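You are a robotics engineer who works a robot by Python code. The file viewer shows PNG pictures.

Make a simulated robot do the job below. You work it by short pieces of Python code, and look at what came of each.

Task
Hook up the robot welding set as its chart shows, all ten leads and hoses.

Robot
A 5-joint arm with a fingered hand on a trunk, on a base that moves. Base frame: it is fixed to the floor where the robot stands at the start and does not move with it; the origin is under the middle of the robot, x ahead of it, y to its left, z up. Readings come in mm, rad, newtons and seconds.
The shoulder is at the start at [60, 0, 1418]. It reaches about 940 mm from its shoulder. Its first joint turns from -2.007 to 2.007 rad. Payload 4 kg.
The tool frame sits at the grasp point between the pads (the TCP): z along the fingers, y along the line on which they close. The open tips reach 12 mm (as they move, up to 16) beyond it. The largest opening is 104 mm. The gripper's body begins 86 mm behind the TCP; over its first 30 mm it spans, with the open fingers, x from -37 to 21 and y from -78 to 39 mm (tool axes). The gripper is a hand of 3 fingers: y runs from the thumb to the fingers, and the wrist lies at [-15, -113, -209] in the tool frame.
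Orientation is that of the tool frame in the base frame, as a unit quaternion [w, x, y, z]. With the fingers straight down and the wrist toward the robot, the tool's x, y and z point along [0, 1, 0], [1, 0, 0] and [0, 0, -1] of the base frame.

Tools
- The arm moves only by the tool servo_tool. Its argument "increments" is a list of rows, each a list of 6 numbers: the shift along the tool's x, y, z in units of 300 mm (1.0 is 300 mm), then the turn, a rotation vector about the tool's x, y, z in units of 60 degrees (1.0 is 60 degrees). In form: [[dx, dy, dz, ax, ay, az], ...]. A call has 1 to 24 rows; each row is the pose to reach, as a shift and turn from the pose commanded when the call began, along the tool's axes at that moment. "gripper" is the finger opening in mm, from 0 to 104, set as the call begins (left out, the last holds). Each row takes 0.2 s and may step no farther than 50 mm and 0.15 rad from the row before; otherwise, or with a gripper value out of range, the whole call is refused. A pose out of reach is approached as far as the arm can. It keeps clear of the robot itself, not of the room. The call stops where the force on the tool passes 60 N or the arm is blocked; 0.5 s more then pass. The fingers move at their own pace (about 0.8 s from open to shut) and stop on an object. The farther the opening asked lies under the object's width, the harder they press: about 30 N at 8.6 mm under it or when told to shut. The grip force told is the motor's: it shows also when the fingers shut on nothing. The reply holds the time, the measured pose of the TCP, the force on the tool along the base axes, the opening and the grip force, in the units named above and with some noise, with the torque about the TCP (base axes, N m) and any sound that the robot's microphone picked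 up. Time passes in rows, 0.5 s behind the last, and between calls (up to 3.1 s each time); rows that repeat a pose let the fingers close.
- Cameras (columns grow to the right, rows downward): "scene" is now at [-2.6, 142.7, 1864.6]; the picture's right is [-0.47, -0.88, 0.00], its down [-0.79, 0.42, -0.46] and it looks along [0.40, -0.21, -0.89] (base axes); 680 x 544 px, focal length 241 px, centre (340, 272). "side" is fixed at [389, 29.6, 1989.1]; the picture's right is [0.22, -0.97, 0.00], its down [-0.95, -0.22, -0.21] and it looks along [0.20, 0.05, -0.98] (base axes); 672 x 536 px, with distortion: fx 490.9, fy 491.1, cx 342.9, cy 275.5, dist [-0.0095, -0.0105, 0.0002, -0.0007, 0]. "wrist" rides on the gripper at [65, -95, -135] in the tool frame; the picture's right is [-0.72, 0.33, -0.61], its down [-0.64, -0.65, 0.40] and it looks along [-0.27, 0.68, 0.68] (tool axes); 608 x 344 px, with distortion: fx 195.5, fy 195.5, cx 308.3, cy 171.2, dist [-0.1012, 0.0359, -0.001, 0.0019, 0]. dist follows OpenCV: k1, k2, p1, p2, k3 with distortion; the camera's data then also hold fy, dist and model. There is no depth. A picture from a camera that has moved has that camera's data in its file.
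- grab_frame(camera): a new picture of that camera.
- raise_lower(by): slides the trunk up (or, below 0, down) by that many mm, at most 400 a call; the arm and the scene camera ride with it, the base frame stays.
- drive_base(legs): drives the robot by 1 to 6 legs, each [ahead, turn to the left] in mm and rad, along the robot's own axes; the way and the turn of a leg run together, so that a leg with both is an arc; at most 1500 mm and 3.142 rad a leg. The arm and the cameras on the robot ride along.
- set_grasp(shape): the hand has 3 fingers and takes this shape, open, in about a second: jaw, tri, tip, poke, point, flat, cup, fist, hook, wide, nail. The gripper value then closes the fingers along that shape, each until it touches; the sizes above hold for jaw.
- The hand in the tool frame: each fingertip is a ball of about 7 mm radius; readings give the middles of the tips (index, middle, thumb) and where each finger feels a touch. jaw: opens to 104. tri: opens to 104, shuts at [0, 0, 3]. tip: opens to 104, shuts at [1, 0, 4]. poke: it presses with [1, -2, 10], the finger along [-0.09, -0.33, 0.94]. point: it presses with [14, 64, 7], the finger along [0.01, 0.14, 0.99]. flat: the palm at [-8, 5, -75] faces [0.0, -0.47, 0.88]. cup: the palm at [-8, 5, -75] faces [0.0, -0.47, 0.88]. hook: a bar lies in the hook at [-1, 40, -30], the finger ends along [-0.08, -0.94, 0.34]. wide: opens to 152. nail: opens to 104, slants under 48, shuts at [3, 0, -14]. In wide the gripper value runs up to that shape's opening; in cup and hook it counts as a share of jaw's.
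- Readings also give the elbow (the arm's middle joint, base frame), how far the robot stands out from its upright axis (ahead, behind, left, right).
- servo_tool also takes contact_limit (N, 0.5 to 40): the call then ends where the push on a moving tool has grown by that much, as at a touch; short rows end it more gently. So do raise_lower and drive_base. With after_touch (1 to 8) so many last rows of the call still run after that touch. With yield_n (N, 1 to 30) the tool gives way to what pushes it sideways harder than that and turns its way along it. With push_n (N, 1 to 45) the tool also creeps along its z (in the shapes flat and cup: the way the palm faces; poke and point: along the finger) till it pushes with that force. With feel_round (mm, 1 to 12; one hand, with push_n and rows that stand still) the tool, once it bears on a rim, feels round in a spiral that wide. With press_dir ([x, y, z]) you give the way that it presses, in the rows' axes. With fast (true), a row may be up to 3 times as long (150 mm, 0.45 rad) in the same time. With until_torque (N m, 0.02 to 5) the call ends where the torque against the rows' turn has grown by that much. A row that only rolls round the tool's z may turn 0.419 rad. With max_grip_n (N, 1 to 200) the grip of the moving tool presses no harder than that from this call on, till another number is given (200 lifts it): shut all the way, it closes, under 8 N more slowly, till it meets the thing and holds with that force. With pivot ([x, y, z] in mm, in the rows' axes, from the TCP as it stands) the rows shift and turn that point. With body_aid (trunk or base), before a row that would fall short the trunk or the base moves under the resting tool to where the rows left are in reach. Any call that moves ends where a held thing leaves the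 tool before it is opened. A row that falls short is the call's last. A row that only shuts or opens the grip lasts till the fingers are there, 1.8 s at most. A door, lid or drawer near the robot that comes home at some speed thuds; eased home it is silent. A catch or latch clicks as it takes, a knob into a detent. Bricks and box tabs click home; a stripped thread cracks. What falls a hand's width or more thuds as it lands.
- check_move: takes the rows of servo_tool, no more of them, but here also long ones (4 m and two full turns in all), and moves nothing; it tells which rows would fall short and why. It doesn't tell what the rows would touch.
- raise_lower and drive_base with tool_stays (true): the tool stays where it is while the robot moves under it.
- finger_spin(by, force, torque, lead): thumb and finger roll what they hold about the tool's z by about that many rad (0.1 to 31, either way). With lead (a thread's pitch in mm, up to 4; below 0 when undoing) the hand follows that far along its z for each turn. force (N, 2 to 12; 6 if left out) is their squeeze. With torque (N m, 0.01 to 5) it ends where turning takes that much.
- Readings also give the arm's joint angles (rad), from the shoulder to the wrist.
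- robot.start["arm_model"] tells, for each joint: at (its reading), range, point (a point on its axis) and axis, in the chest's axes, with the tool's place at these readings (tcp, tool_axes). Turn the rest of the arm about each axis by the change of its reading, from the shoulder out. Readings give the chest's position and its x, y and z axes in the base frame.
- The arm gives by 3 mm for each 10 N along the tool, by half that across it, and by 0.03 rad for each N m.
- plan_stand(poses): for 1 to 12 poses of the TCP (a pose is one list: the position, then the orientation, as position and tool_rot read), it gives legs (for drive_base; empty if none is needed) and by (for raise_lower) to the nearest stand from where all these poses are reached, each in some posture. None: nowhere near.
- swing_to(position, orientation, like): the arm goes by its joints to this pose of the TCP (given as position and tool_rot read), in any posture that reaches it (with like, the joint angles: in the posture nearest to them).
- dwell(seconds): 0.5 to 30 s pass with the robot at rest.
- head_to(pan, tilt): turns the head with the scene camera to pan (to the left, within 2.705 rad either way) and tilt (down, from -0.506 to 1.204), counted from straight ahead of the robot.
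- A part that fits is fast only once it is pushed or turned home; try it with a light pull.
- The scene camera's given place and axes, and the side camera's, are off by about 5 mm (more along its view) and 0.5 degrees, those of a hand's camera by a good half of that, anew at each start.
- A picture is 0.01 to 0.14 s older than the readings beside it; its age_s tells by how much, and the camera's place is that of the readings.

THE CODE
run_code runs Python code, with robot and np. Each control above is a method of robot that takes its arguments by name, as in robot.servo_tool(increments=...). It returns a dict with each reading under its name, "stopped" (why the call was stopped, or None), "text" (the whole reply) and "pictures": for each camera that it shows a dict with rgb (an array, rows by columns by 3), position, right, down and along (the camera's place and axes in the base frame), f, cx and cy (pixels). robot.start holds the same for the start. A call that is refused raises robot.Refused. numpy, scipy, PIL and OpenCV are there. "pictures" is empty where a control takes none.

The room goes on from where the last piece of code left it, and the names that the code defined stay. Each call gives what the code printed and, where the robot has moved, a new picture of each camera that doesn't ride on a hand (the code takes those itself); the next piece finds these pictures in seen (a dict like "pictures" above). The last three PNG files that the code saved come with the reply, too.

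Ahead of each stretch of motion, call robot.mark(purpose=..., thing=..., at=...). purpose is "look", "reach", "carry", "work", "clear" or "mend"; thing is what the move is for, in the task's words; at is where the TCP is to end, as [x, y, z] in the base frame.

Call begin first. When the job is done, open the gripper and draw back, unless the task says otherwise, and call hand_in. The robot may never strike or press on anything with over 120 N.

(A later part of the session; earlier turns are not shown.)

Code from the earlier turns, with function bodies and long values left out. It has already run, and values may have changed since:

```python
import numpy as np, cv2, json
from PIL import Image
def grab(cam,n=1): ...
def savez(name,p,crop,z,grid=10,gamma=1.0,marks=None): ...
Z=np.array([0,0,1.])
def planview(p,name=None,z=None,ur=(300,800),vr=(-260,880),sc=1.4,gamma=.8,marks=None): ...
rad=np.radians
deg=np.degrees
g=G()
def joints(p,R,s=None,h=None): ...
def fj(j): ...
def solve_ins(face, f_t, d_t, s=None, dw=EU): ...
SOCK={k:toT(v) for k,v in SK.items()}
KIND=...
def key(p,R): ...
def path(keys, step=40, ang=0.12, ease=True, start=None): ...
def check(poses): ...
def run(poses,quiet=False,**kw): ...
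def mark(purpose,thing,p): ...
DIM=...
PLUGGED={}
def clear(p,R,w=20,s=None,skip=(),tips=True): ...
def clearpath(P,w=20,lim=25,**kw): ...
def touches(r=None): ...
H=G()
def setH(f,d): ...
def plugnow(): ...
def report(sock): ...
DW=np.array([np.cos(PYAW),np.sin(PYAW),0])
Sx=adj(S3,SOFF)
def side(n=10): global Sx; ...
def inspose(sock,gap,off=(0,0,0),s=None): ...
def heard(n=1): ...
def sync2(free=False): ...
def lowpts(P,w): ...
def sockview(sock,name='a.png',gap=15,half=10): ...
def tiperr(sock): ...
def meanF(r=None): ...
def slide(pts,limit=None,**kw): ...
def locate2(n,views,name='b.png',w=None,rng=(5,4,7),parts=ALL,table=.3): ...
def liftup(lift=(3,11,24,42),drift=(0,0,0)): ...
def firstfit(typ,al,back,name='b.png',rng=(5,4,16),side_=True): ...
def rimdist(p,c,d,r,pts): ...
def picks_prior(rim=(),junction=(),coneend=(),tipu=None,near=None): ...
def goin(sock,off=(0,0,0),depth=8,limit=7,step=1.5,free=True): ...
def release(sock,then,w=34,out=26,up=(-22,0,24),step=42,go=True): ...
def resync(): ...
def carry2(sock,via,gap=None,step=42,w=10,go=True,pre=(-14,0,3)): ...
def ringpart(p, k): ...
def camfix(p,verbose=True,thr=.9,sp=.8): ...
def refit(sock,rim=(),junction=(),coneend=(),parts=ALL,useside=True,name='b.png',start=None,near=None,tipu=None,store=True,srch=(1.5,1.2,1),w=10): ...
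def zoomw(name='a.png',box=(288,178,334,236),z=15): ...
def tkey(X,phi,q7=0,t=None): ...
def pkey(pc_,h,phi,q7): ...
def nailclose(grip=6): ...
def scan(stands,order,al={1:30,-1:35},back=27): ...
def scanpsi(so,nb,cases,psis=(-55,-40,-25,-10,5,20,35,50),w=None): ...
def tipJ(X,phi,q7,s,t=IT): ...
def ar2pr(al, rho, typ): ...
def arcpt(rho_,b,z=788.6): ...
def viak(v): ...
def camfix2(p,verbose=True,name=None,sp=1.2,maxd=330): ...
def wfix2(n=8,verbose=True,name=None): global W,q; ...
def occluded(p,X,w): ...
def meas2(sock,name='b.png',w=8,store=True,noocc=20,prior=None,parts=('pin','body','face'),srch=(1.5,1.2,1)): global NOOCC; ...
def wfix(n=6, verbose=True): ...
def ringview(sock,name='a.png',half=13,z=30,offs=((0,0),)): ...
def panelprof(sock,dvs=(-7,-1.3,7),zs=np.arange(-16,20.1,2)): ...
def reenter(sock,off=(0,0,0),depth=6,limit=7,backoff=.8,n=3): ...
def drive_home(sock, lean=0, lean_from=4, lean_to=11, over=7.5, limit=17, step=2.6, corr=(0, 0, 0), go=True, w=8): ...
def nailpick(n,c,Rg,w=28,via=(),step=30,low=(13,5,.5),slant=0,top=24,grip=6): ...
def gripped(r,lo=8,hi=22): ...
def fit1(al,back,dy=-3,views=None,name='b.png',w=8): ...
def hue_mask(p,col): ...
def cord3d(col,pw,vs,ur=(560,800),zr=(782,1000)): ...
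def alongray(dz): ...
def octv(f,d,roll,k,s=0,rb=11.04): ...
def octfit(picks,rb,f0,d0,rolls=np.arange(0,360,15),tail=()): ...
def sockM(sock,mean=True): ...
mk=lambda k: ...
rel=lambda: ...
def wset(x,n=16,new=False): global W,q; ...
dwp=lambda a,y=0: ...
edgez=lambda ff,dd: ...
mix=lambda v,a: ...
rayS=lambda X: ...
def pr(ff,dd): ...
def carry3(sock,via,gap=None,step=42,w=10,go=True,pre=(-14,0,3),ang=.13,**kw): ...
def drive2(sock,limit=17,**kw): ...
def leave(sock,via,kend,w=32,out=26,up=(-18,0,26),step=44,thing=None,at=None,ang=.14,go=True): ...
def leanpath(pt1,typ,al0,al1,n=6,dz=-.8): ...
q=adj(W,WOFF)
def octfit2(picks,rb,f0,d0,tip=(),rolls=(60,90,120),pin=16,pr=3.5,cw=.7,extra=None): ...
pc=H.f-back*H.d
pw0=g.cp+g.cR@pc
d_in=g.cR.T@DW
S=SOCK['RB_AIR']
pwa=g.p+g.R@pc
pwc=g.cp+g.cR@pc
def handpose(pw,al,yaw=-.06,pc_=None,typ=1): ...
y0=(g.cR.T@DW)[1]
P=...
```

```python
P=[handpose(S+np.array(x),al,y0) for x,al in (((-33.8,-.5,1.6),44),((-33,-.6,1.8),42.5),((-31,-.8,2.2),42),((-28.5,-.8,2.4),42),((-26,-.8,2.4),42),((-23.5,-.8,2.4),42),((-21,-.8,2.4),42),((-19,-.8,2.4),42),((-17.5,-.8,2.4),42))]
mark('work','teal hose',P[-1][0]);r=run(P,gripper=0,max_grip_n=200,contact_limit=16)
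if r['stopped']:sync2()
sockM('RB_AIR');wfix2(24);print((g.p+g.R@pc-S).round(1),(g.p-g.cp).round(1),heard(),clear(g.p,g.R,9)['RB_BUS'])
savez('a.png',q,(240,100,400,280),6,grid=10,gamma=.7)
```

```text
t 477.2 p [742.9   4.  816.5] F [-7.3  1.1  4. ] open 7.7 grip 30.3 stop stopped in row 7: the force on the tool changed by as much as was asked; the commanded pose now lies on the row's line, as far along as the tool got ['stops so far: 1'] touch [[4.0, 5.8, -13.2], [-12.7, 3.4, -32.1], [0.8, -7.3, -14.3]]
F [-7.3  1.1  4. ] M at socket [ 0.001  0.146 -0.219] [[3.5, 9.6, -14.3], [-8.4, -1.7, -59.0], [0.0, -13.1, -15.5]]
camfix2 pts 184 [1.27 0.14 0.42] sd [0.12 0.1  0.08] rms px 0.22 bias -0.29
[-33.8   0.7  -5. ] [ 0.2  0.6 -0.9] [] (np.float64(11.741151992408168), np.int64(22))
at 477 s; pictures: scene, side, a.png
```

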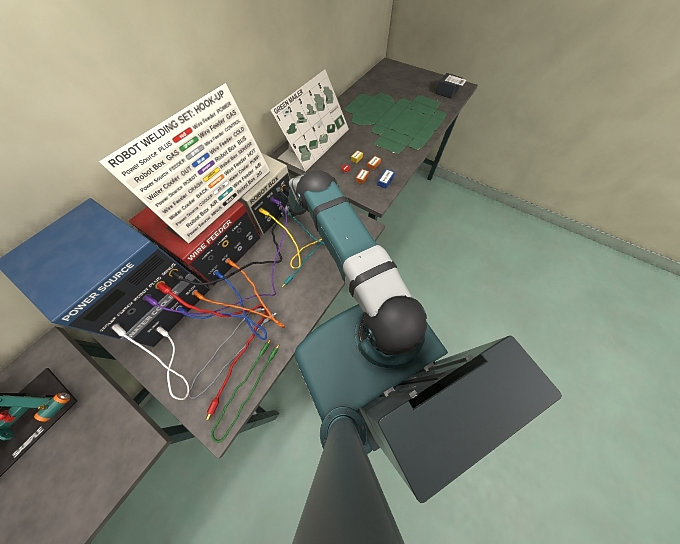

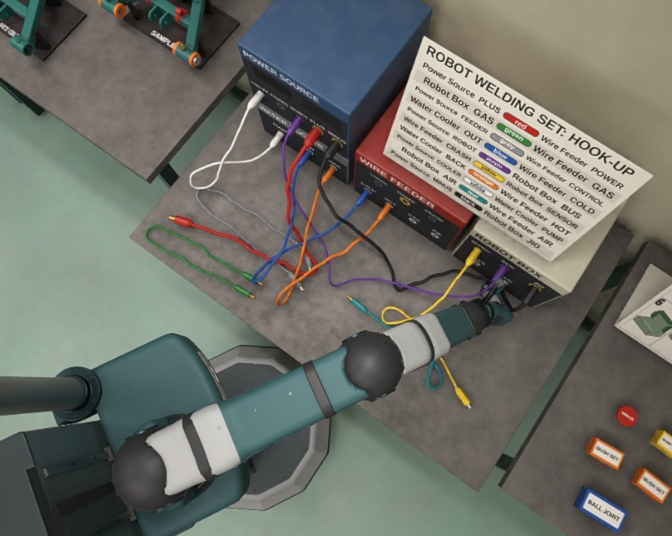

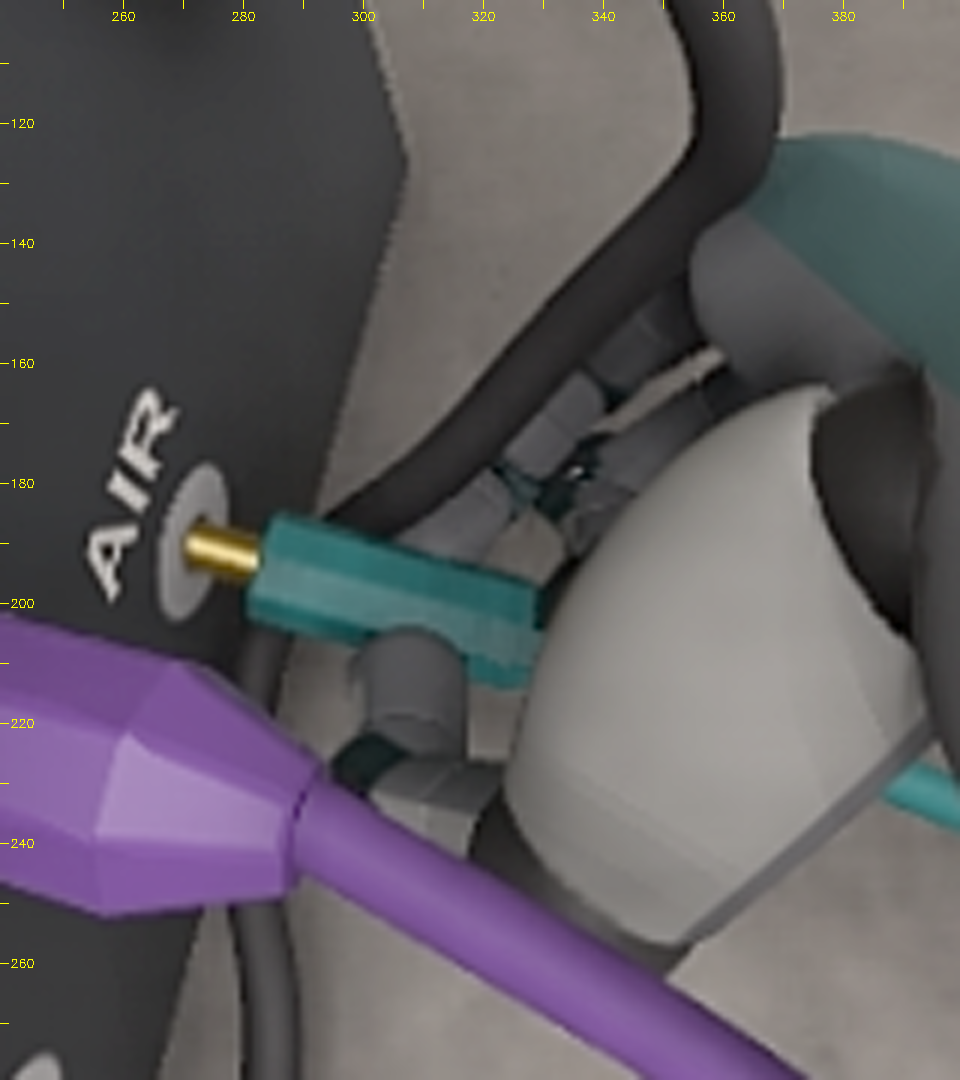

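```python
sync2(True);pwa=g.p+g.R@pc;e0=pwa-S;print(e0.round(1))
P=[handpose(S+e0+np.array(x),al,y0) for x,al in (((0,0,0),42),((-1,0,-.1),41.5),((-4,-.2,-.4),40.5),((-7.5,-.4,-.8),39),((-10.5,-.5,-1),38),((-10.5,-.5,-1),38))]
mark('mend','teal hose',P[-1][0]);r=run(P,gripper=0,max_grip_n=1)
sockM('RB_AIR');wfix2(24);print((g.p+g.R@pc-S).round(1),(g.p-g.cp).round(1),heard())
savez('a.png',q,(240,140,360,250),8,grid=10,gamma=.7)
```

```text
[-33.8   0.7  -5. ]
t 478.9 p [731.3   5.2 813.2] F [-4.   0.8  1.9] open 8.6 grip 0.8 stop None ['stops so far: 1'] touch [[3.5, 5.9, -13.1], [-11.8, 3.0, -25.7], [3.1, -8.2, -14.1]]
   off [ 1.2  1.8 -1.1] [0.06 0.05 0.05]
F [-4.   0.8  1.9] M at socket [-0.034  0.062 -0.105] [[2.2, 11.0, -13.0], [-9.3, -3.4, -50.5], [1.8, -13.4, -15.8]]
camfix2 pts 187 [ 0.07 -1.36 -0.54] sd [0.13 0.09 0.08] rms px 0.22 bias -0.24
[-42.9   0.9  -6.1] [ 1.3  0.7 -0.2] []
at 479 s; pictures: scene, side, a.png
```

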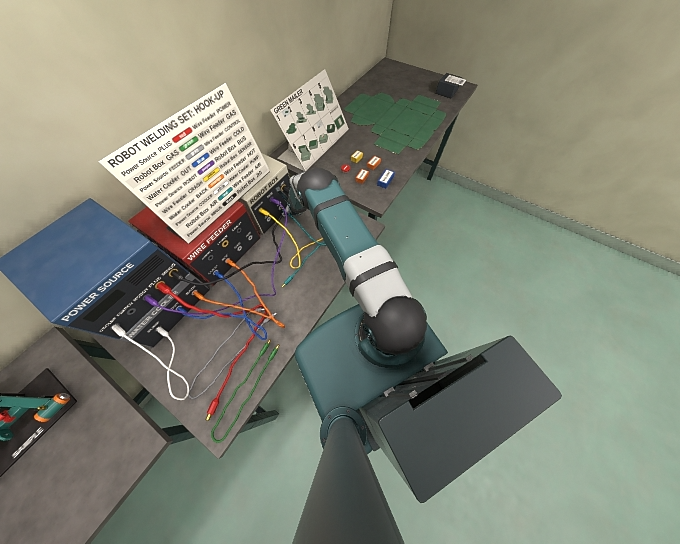

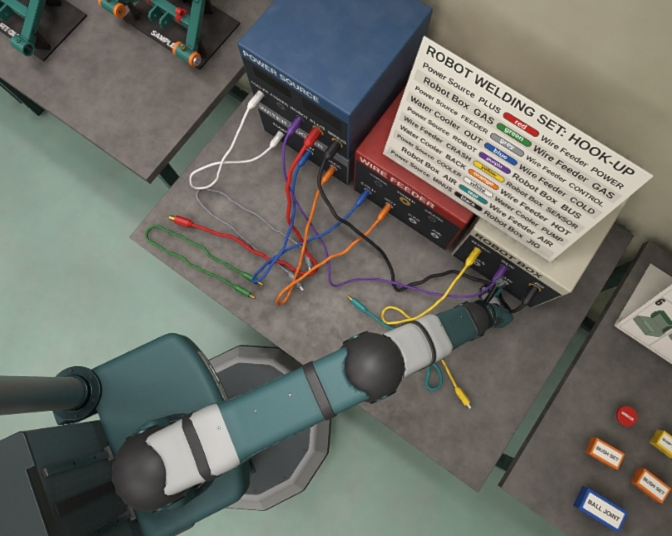

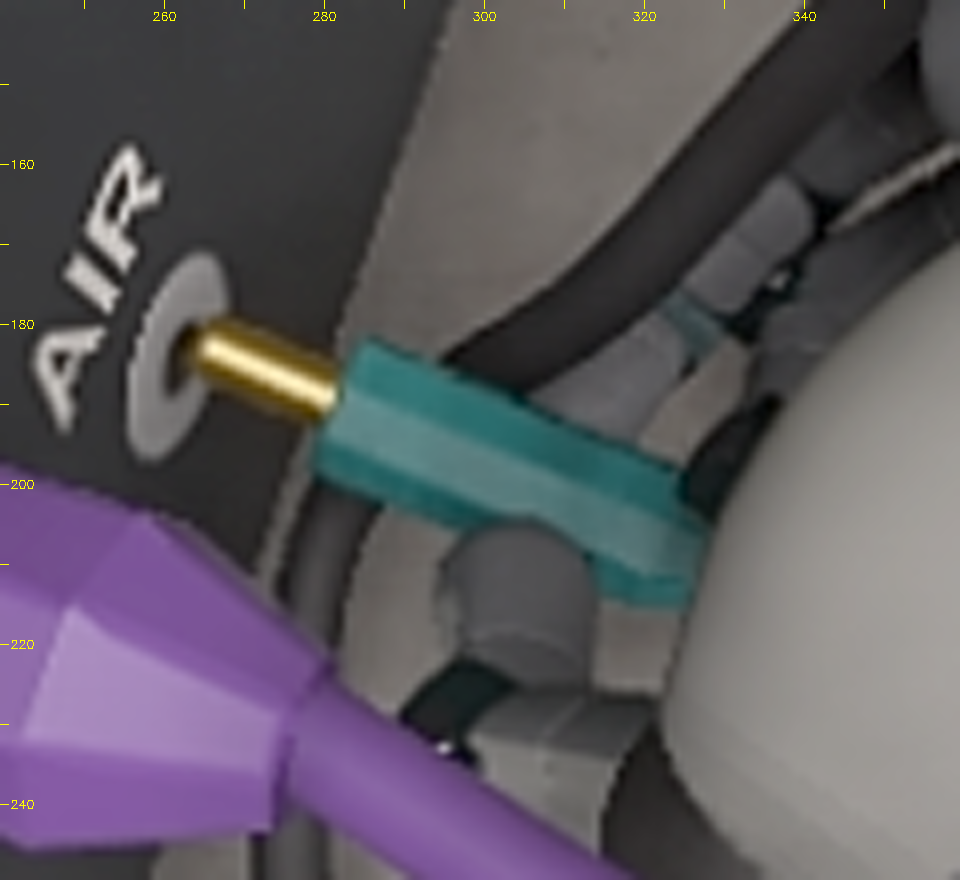

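```python
r=run([(g.cp,g.cR)]*3,gripper=0,max_grip_n=8);sockM('RB_AIR');wfix2(40);side(24)
savez('a.png',q,(254,170,334,220),16,grid=5,gamma=.75);sockview('RB_AIR','c.png',gap=18,half=14)
```

```text
t 479.9 p [731.3   5.2 813.2] F [-4.2  1.3  1.1] open 8.2 grip 8.2 stop None ['mean force: [-3.54, 2.38, 0.78]', 'stops so far: 1'] touch [[2.9, 6.5, -13.7], None, [2.5, -8.9, -13.9]]
   off [ 1.1  1.8 -1.2] [0.04 0.07 0.06]
F [-4.2  0.9  0.8] M at socket [-0.007  0.064 -0.105] [[3.6, 9.6, -12.7], [-7.8, -3.8, -56.9], [2.1, -14.3, -13.4]]
camfix2 pts 187 [ 0.15 -1.41 -0.5 ] sd [0.13 0.1  0.08] rms px 0.23 bias -0.25
at 480 s; pictures: scene, side, a.png, c.png
```

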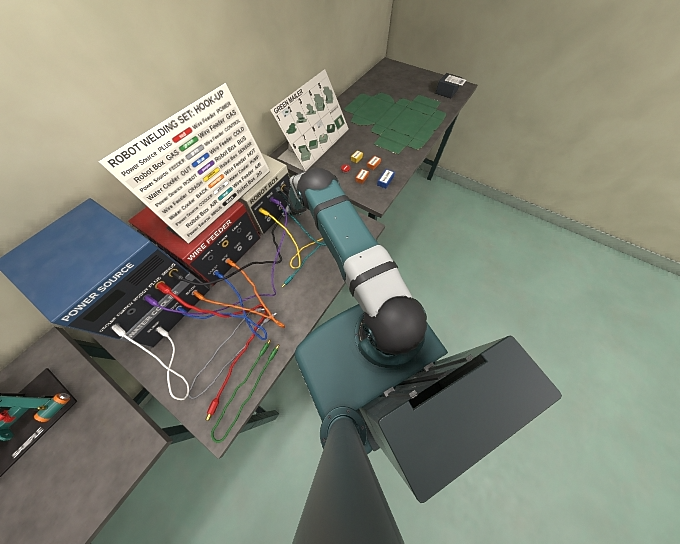

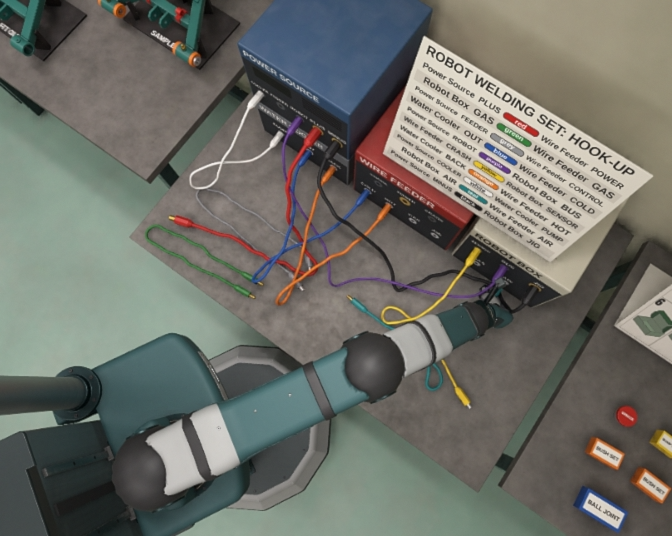

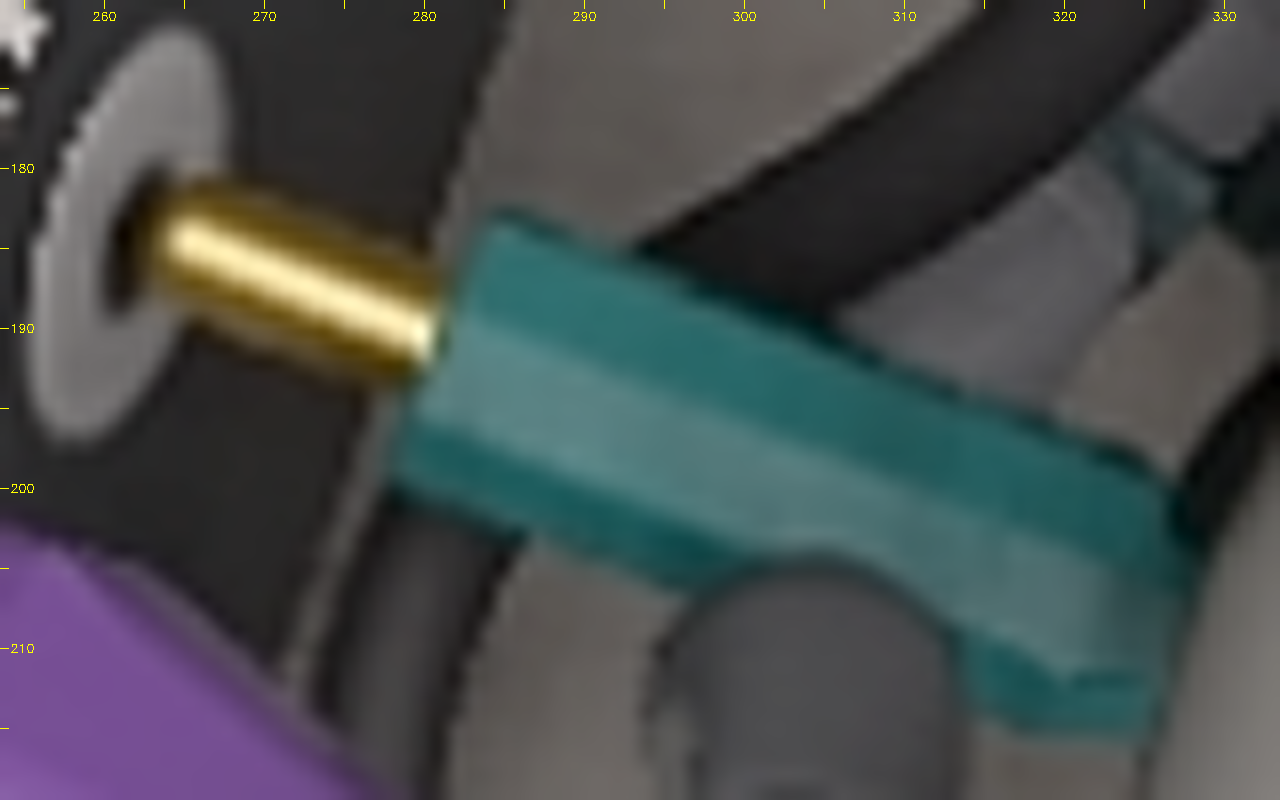

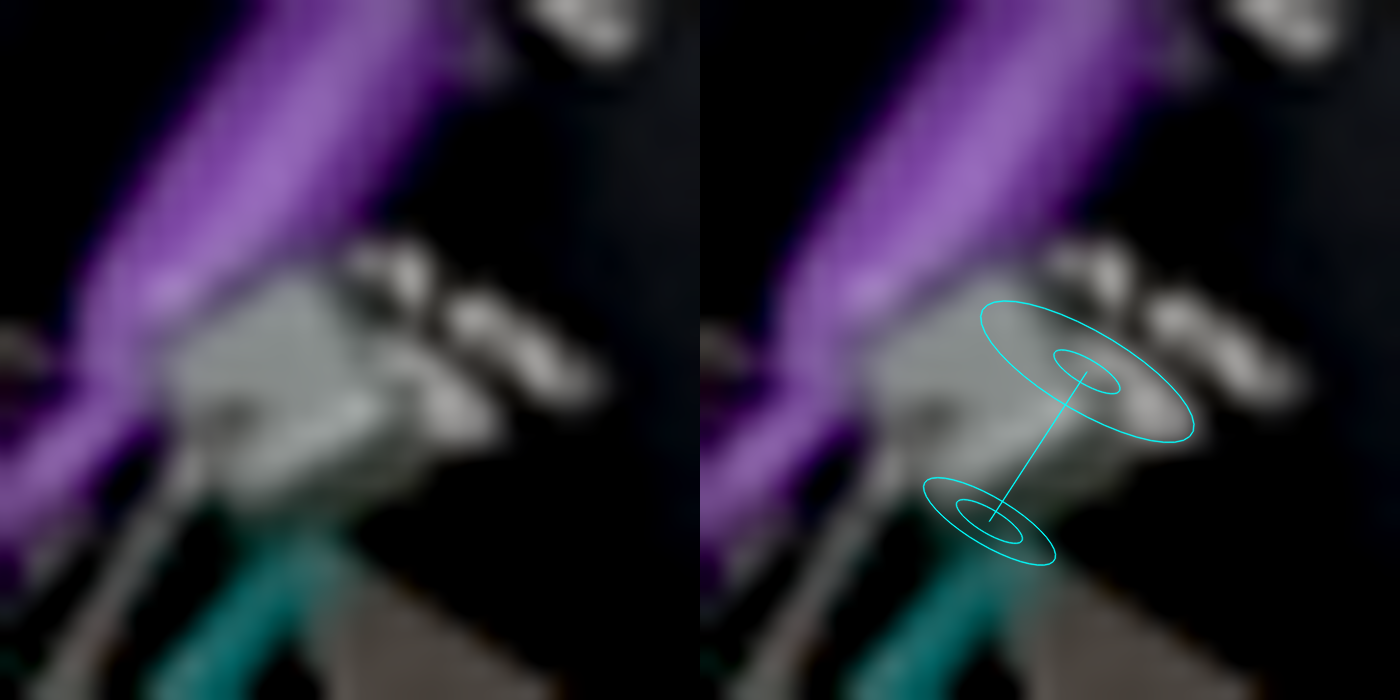

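```python
picks=[(-2,0,(284.3,182.4)),(0,0,(281.4,189.0)),(1,0,(279.1,195.7)),(2,0,(278.0,199.9)),(-2,36,(324.4,198.1)),(0,36,(322.6,204.2)),(1,36,(320.2,212.1)),(2,36,(317.9,215.4)),(0,None,(303.5,196.8)),(1,None,(297,202.4)),(2,None,(294,205.6))]
f3,d3=octfit2(picks,7.55,*plugnow(),tip=(263.6,184.3))
pc=np.mean(touches()[::2],0);setH(f3,d3);back=(H.f-pc)@H.d;print('back',back,'pinch',(g.p+g.R@pc-S).round(1));report('RB_AIR')
for al,gap in ((33,10),(36,10),(33,6),(36,6),(39,6),(33,0),(36,0),(39,0)):
    p_,R_=handpose(S-DW*(gap+back),al,-.05);c_=clear(p_,R_,9);print(al,gap,{k:round(float(c_[k][0]),1) for k in('RB','RB_BUS','RB_JIG')})
```

```text
cost 11.2 roll 86 sd [0.2 0.2 0.7 0.4 1.4 1.3] res [ 0.7  1.9 -0.1 -0.4 -0.9 -0.4 -0.7 -1.7 -0.7 -0.1  1.5  1.3  1.1 -1.3  1.4 -1.1 -1.6 -0.3  0.2 -0.6 -0.3 -0.1  0.2  0.5]
  in hand [26.  -3.1 -2.9] [ 0.906 -0.085  0.414] alpha 24.5
back 25.753654195884913 pinch [-42.5   2.   -8.1]
tip-socket [-1.8 -0.3  1.2] face gap 17.4 yaw -3.1 pitch 13.3
33 10 {'RB': 25.6, 'RB_BUS': 1.5, 'RB_JIG': 16.9}
36 10 {'RB': 27.5, 'RB_BUS': 3.5, 'RB_JIG': 20.9}
33 6 {'RB': 21.7, 'RB_BUS': -0.9, 'RB_JIG': 13.8}
36 6 {'RB': 23.5, 'RB_BUS': 1.0, 'RB_JIG': 18.1}
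39 6 {'RB': 23.8, 'RB_BUS': 3.1, 'RB_JIG': 21.9}
33 0 {'RB': 15.8, 'RB_BUS': -3.5, 'RB_JIG': 9.4}
36 0 {'RB': 17.5, 'RB_BUS': -2.1, 'RB_JIG': 13.7}
39 0 {'RB': 17.8, 'RB_BUS': -0.3, 'RB_JIG': 17.9}
at 480 s; pictures: none, as the robot has not moved
```

```python
sync2(True);y0=-.06
P=[handpose(S+np.array(x),al,y0) for x,al in (((-41.2,1.8,-8.9),38),((-39.6,1.6,-8.8),38),((-38.2,1.4,-7.8),38),((-37.6,1,-5.2),38.5),((-37.4,.5,-2.4),39),((-37.2,0,.4),39),((-37,-.3,2.4),39),((-37,-.3,2.4),39))]
mark('work','teal hose',inspose('RB_AIR',0)[0]);r=run(P)
sockM('RB_AIR');wfix2(24);print((g.p+g.R@pc-S).round(1),(g.p-g.cp).round(1),heard())
savez('a.png',q,(240,140,360,250),8,grid=10,gamma=.7)
```

```text
t 481.8 p [733.3   5.3 820.5] F [-11.6   1.3  -6.3] open 8.1 grip 7.8 stop None ['stops so far: 1'] touch [[3.2, 6.3, -12.9], None, [2.4, -9.0, -15.1]]
   off [-3.7  3.5 -4.4] [ 0.44  0.03 -0.47]
F [-11.6   1.3  -6.3] M at socket [ 0.197 -0.597 -0.275] [[3.6, 9.6, -12.7], [-8.2, -2.5, -58.2], [1.9, -12.9, -15.2]]
camfix2 pts 187 [-0.65 -0.46  0.81] sd [0.12 0.11 0.09] rms px 0.22 bias -0.23
[-39.9   2.7  -2.5] [-2.9  3.  -4.9] []
at 482 s; pictures: scene, side, a.png
```

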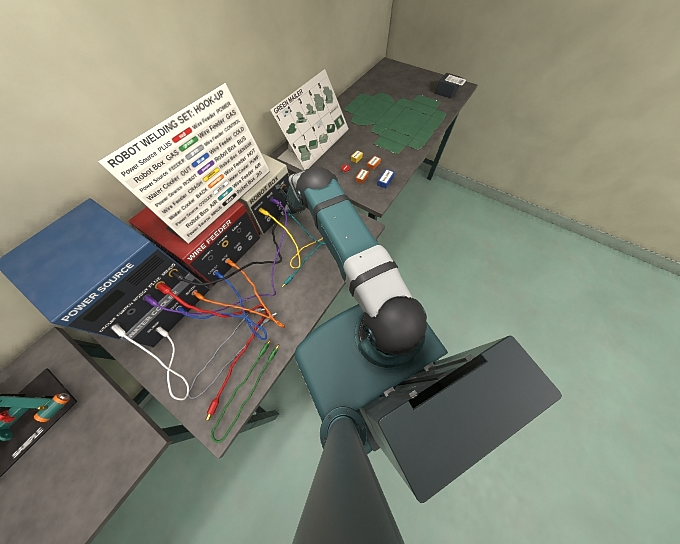

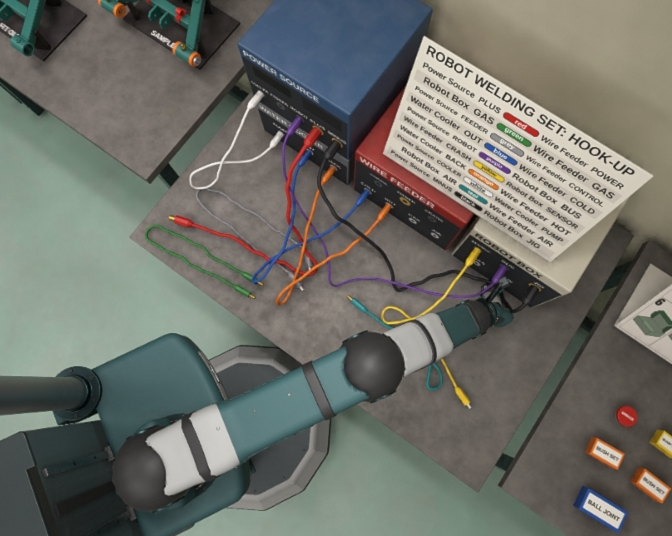

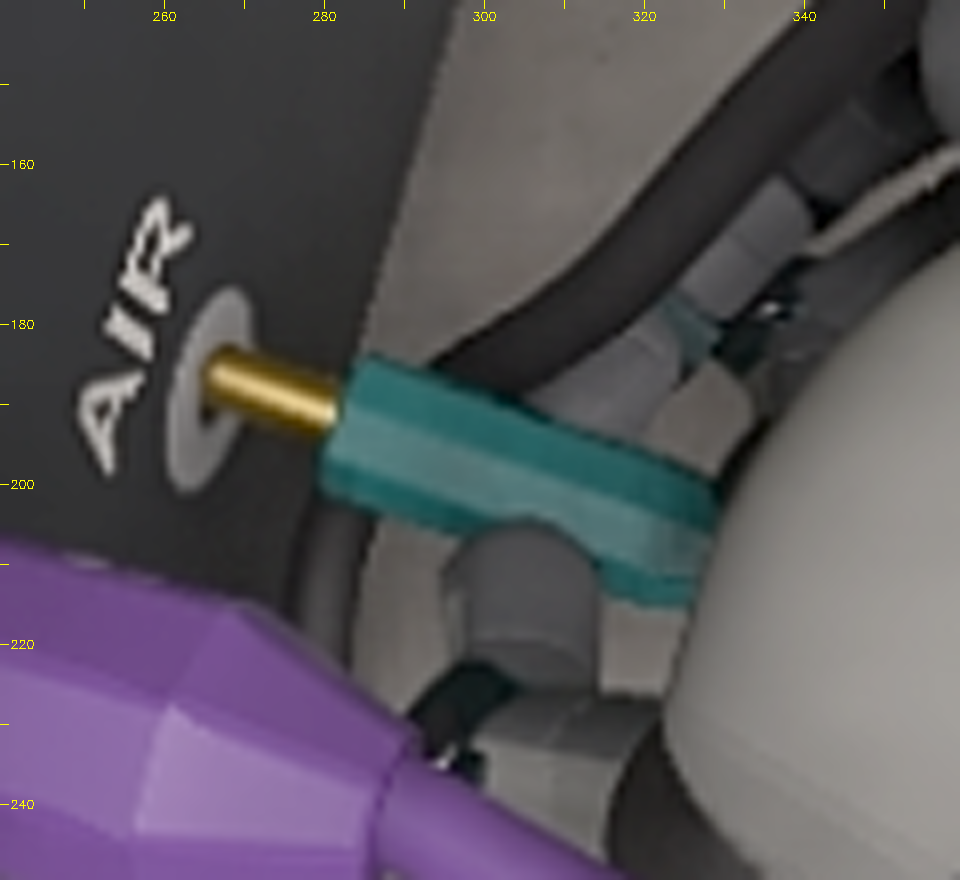

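```python
k0=key(g.cp,g.cR);pa=g.p.copy()
ks=[np.r_[pa+[-6,-1,-2],k0[3:]],np.r_[pa+[-26,0,0],k0[3:]],np.r_[pa+[-62,4,32],k0[3:]],np.r_[pa+[-92,12,95],k0[3:]],np.r_[pa+[-100,18,135],k0[3:]]]
P=path(ks,step=22);print(len(P),check(P)[:22],clearpath(P,9,10))
mark('mend','teal hose',P[-1][0]);r=run(P,gripper=0,max_grip_n=200)
wfix2(16);side(24);savez('a.png',q,(0,0,608,344),2,grid=20,gamma=.8);planview(Sx,'b.png',ur=(320,800),vr=(-220,420),sc=1.8)
```

```text
11 every row is in reach
 {}
t 484.8 p [636.7  23.1 954.6] F [-0.  -0.4 -0.5] open 7.0 grip 29.9 stop None ['stops so far: 1'] touch [[2.7, 7.3, -13.8], None, [0.5, -8.5, -14.7]]
   off [ 2.6  0.3 -0.3] [-0.08  0.24  0.38]
camfix2 pts 120 [ 1.86 -0.2  -0.64] sd [0.3  0.33 0.32] rms px 0.15 bias -0.16
at 485 s; pictures: scene, side, a.png, b.png
```

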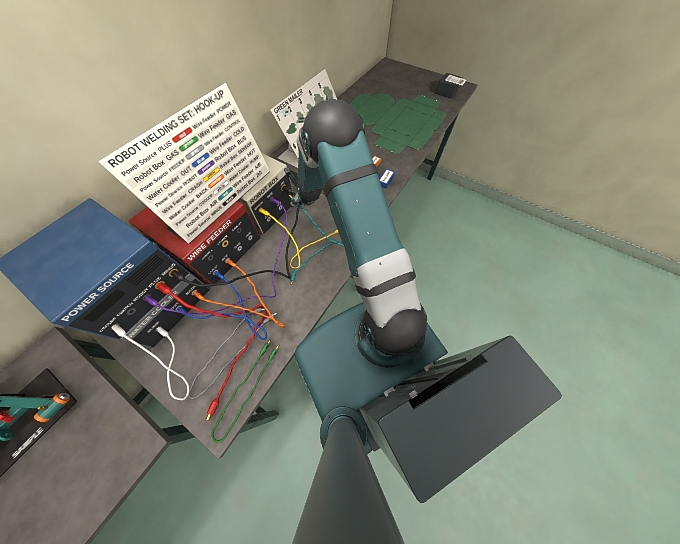

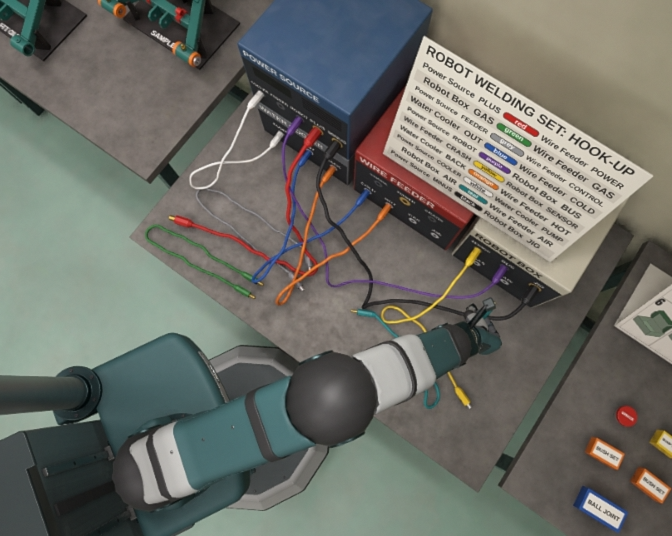

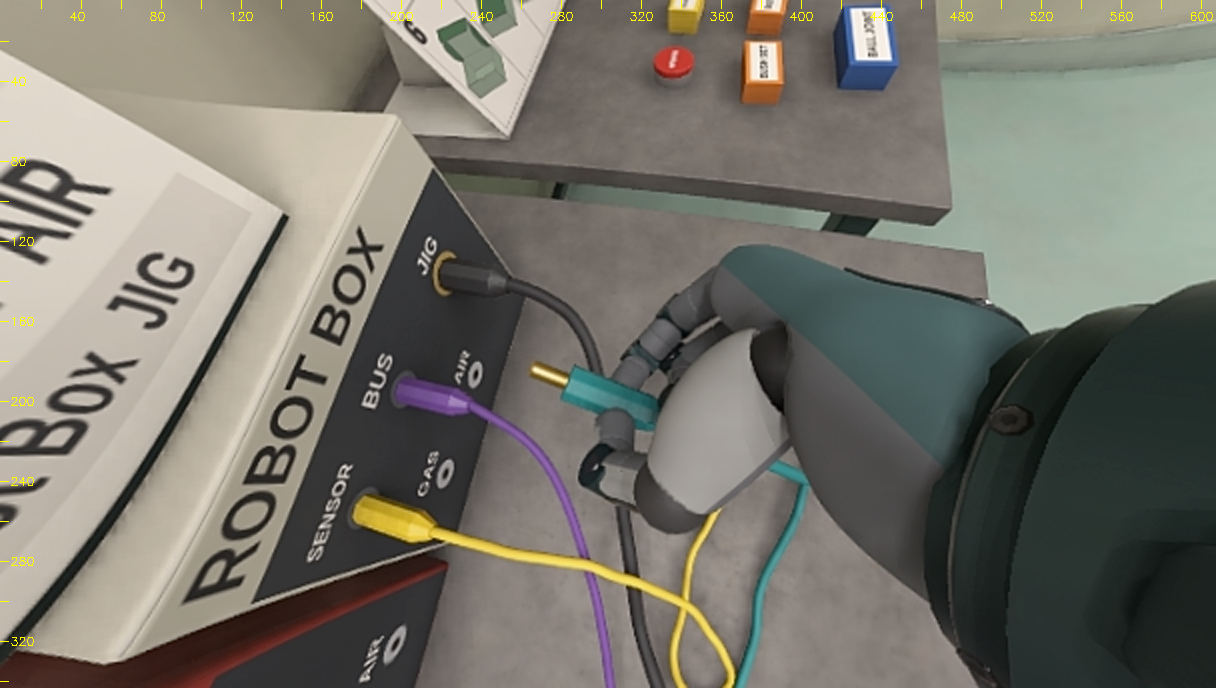

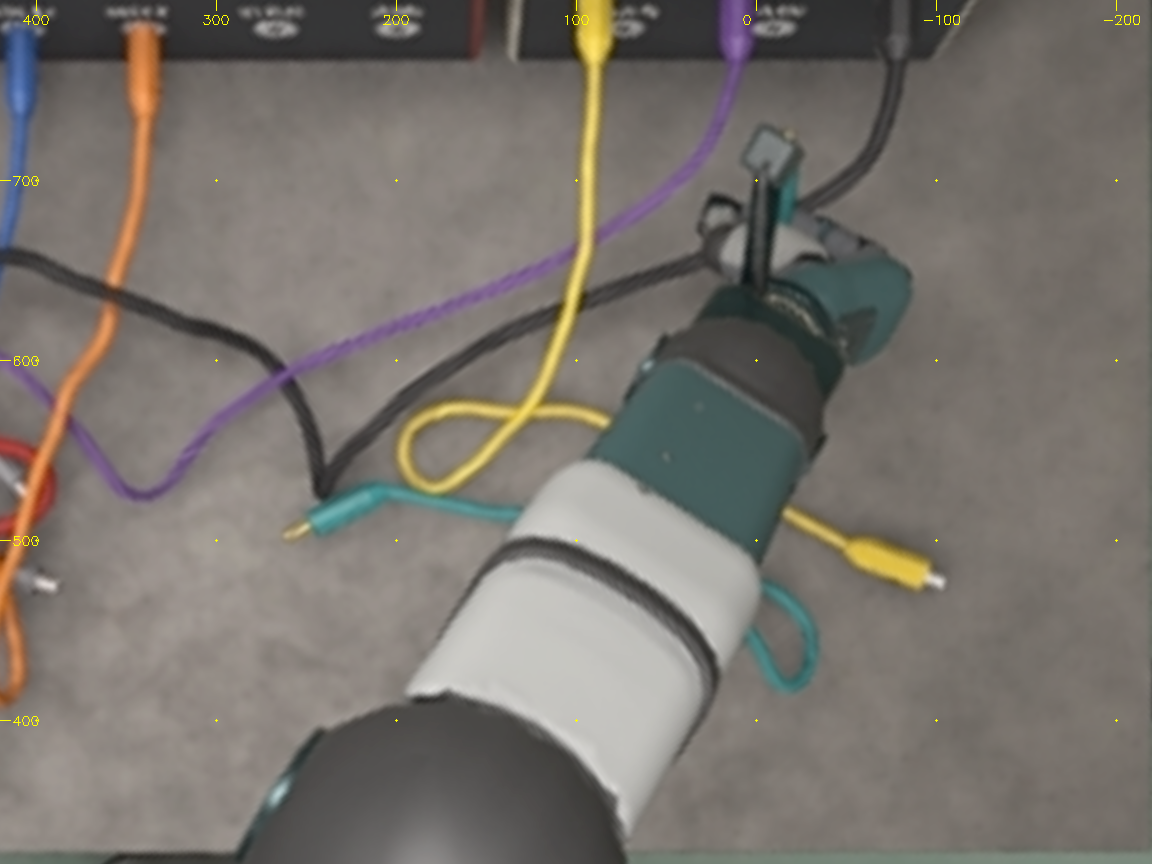

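```python
import inspect, time
side();wfix()
print(g.p,g.cp,fj(joints(g.p,g.R)),touches(),g.r['fingertips'])
planview(Sx,'a.png',sc=1.2)
Image.fromarray(cv2.resize(q['rgb'],None,fx=2,fy=2,interpolation=cv2.INTER_CUBIC)).save('b.png')
sc_=grab('scene',4);Image.fromarray(cv2.resize(sc_['rgb'],None,fx=2,fy=2,interpolation=cv2.INTER_CUBIC)).save('c.png')
print(DIM,KIND,PLUGGED)
```

```text
camfix rings 4 (1 part) labels 3 [ 1.61 -0.42 -0.47] sd [0.28 0.24 0.28] max res 2.6
[635.155  22.543 955.01 ] [634.169  22.785 954.907] D493 r484 radial-33 j1 -4 j2 0.84 j4 1.79 j6 -0.05 roll84 pitch58 [array([  2.7,   7.3, -13.8]), None, array([  0.5,  -8.5, -14.7])] [[2.4, 9.8, -13.9], [-7.3, -1.7, -58.3], [0.2, -13.1, -16.0]]
{'p': {'r': 10.2, 'pin': 18, 'pr': 6, 'ring': 15, 'L': 36, 'CL': 10, 'cr': 4.3, 'rb': 10.8, 'CE': 9, 'ce': 5.0}, 'h': {'r': 7.0, 'pin': 16, 'pr': 3.5, 'ring': 11.3, 'L': 36, 'CL': 10, 'cr': 3.2, 'rb': 7.5, 'CE': 8.5, 'ce': 4.0}, 'd': {'r': 7.9, 'pin': 12, 'pr': 4.5, 'ring': 11.7, 'L': 36, 'CL': 10, 'cr': 2.6, 'rb': 8.25, 'CE': 8.5, 'ce': 3.7}} {'black': 'p', 'red': 'p', 'blue': 'h', 'green': 'h', 'teal': 'h', 'orange': 'h', 'purple': 'd', 'grey': 'd', 'white': 'd', 'yellow': 'd'} {'RB_JIG': 'black2', 'PS_ROBOT': 'purple2', 'RB_BUS': 'purple1', 'WC_OUT': 'blue2', 'WF_COLD': 'blue1', 'WC_PUMP': 'white2', 'PS_COOLER': 'white1', 'WF_HOT': 'orange1', 'WC_BACK': 'orange2', 'PS_PLUS': 'red1', 'PS_MINUS': 'black1', 'RB_SENSOR': 'yellow1'}
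at 485 s; pictures: a.png, b.png, c.png
```

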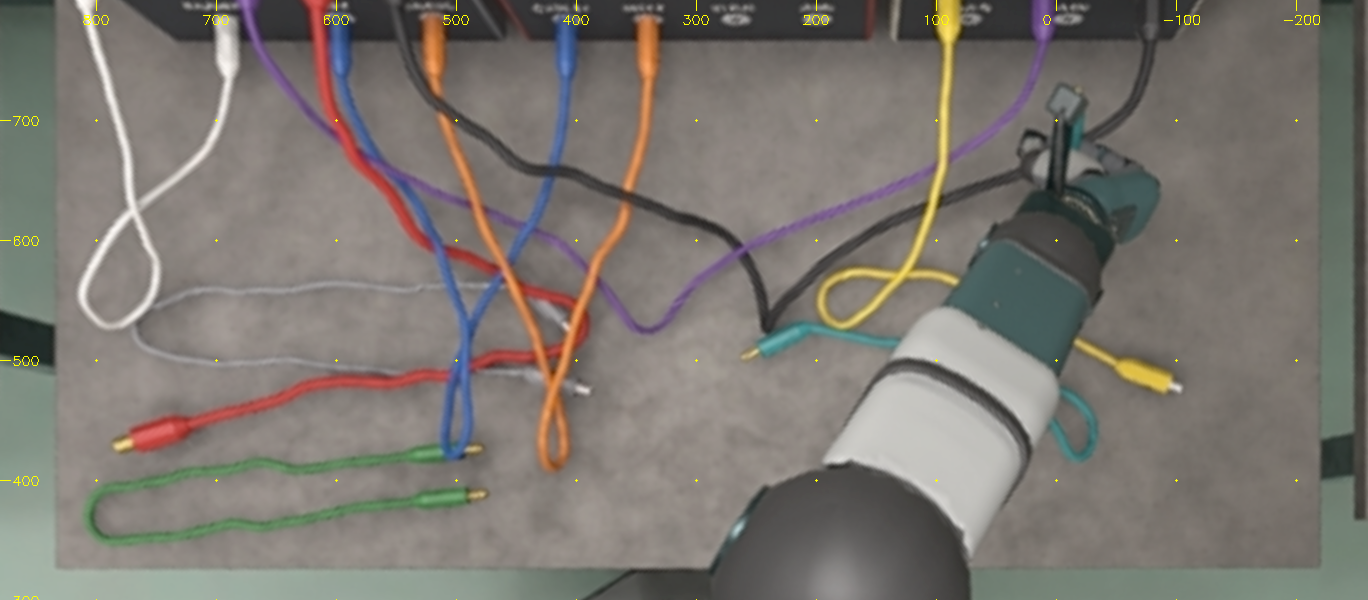

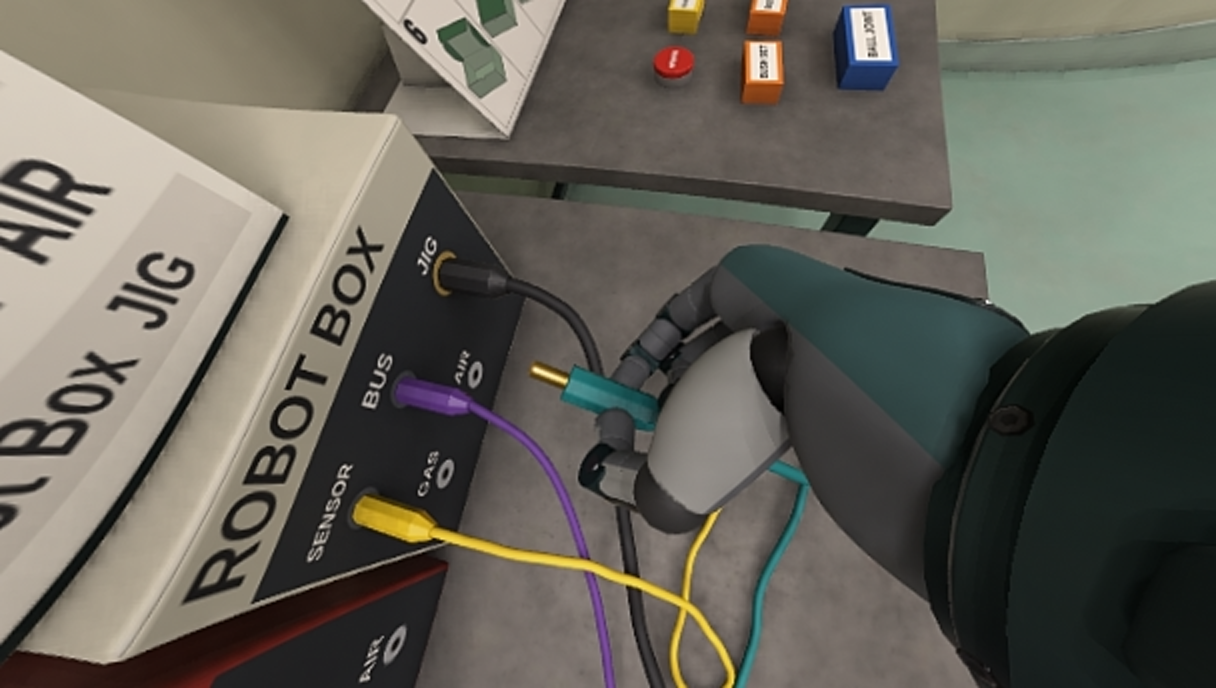

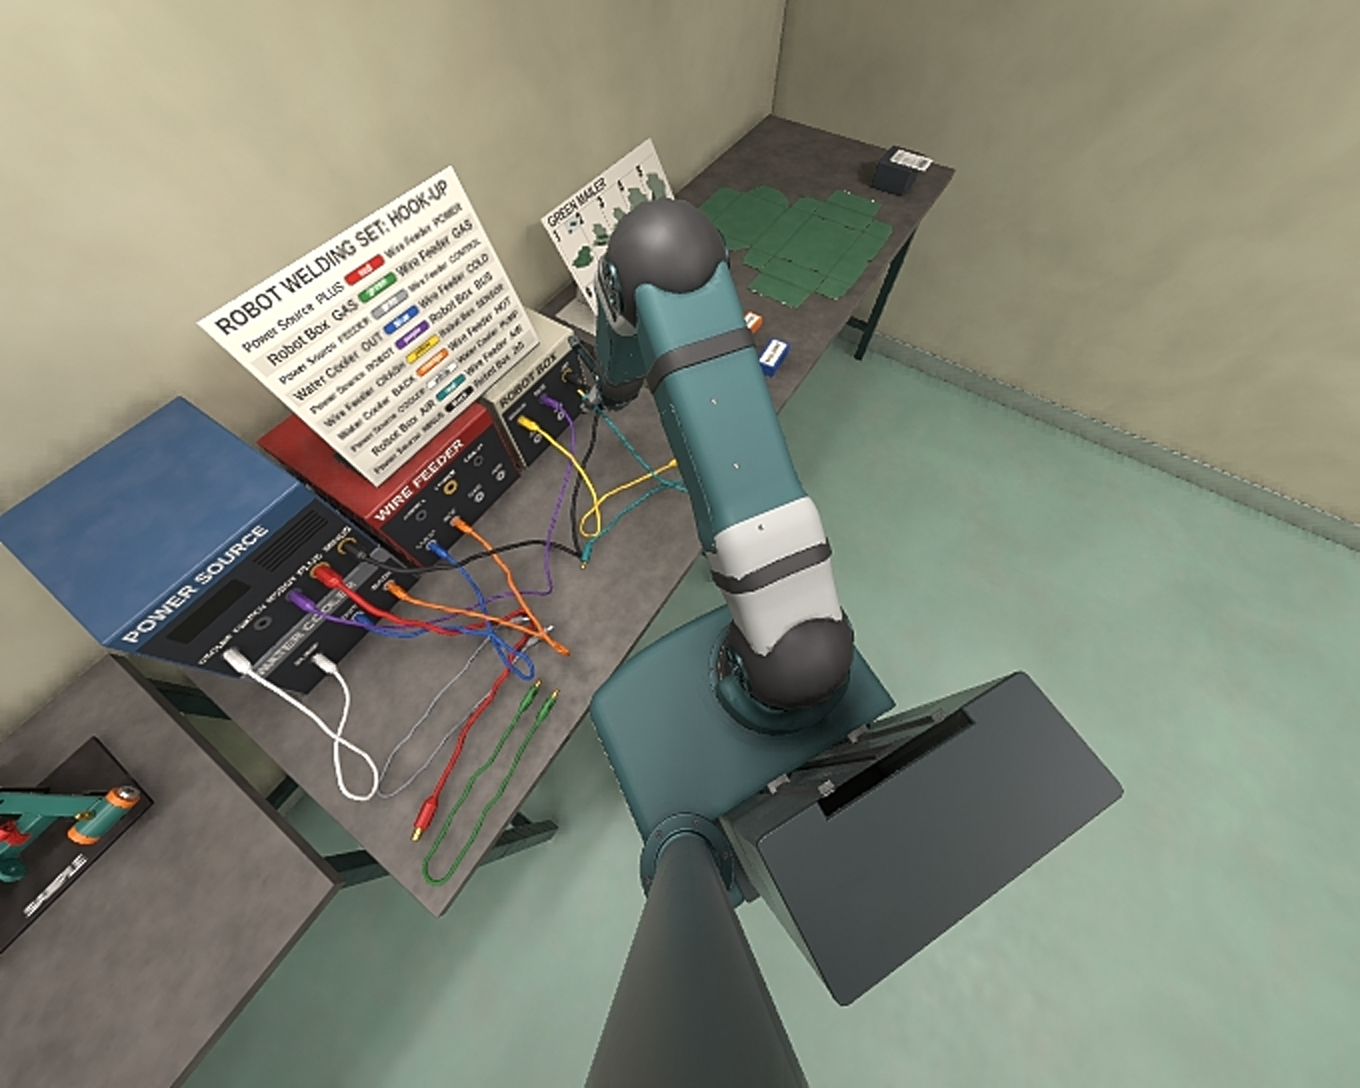

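```python
H.tilt=0
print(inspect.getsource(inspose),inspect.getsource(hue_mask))
print(H.f,H.d)
fit1(27,25,dy=-1)
zoomw('a.png',(255,165,345,235),10)
for col,vs in (('purple',np.arange(30,260,12)),('yellow',np.arange(100,140,6))):
    try:print(col,cord3d(col,q,vs).tolist())
    except Exception as e:print(col,e)
```

```text
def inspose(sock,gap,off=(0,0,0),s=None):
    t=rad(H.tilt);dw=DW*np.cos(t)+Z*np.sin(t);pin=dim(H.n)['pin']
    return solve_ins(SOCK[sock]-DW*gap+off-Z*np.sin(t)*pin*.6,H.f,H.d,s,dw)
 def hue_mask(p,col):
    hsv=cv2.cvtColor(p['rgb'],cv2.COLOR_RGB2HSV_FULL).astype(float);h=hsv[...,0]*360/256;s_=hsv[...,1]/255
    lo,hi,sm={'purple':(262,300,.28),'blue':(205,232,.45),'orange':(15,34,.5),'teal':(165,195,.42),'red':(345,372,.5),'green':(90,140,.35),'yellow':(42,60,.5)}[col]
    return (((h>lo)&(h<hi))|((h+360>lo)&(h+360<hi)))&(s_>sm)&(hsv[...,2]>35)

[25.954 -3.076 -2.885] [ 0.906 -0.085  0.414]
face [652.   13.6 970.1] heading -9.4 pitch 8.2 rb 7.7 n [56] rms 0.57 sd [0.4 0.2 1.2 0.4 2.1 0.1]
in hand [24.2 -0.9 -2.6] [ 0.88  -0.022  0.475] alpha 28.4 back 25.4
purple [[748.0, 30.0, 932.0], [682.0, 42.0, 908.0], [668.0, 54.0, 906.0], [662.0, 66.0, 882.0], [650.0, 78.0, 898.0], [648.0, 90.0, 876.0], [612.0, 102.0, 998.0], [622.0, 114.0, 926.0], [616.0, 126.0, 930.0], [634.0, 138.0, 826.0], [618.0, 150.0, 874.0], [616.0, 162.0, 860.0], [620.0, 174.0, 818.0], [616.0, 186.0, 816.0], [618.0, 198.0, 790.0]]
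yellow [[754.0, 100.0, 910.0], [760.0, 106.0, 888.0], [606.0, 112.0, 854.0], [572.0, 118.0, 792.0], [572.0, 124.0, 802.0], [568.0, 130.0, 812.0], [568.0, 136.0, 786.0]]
at 485 s; pictures: b.png, a.png
```

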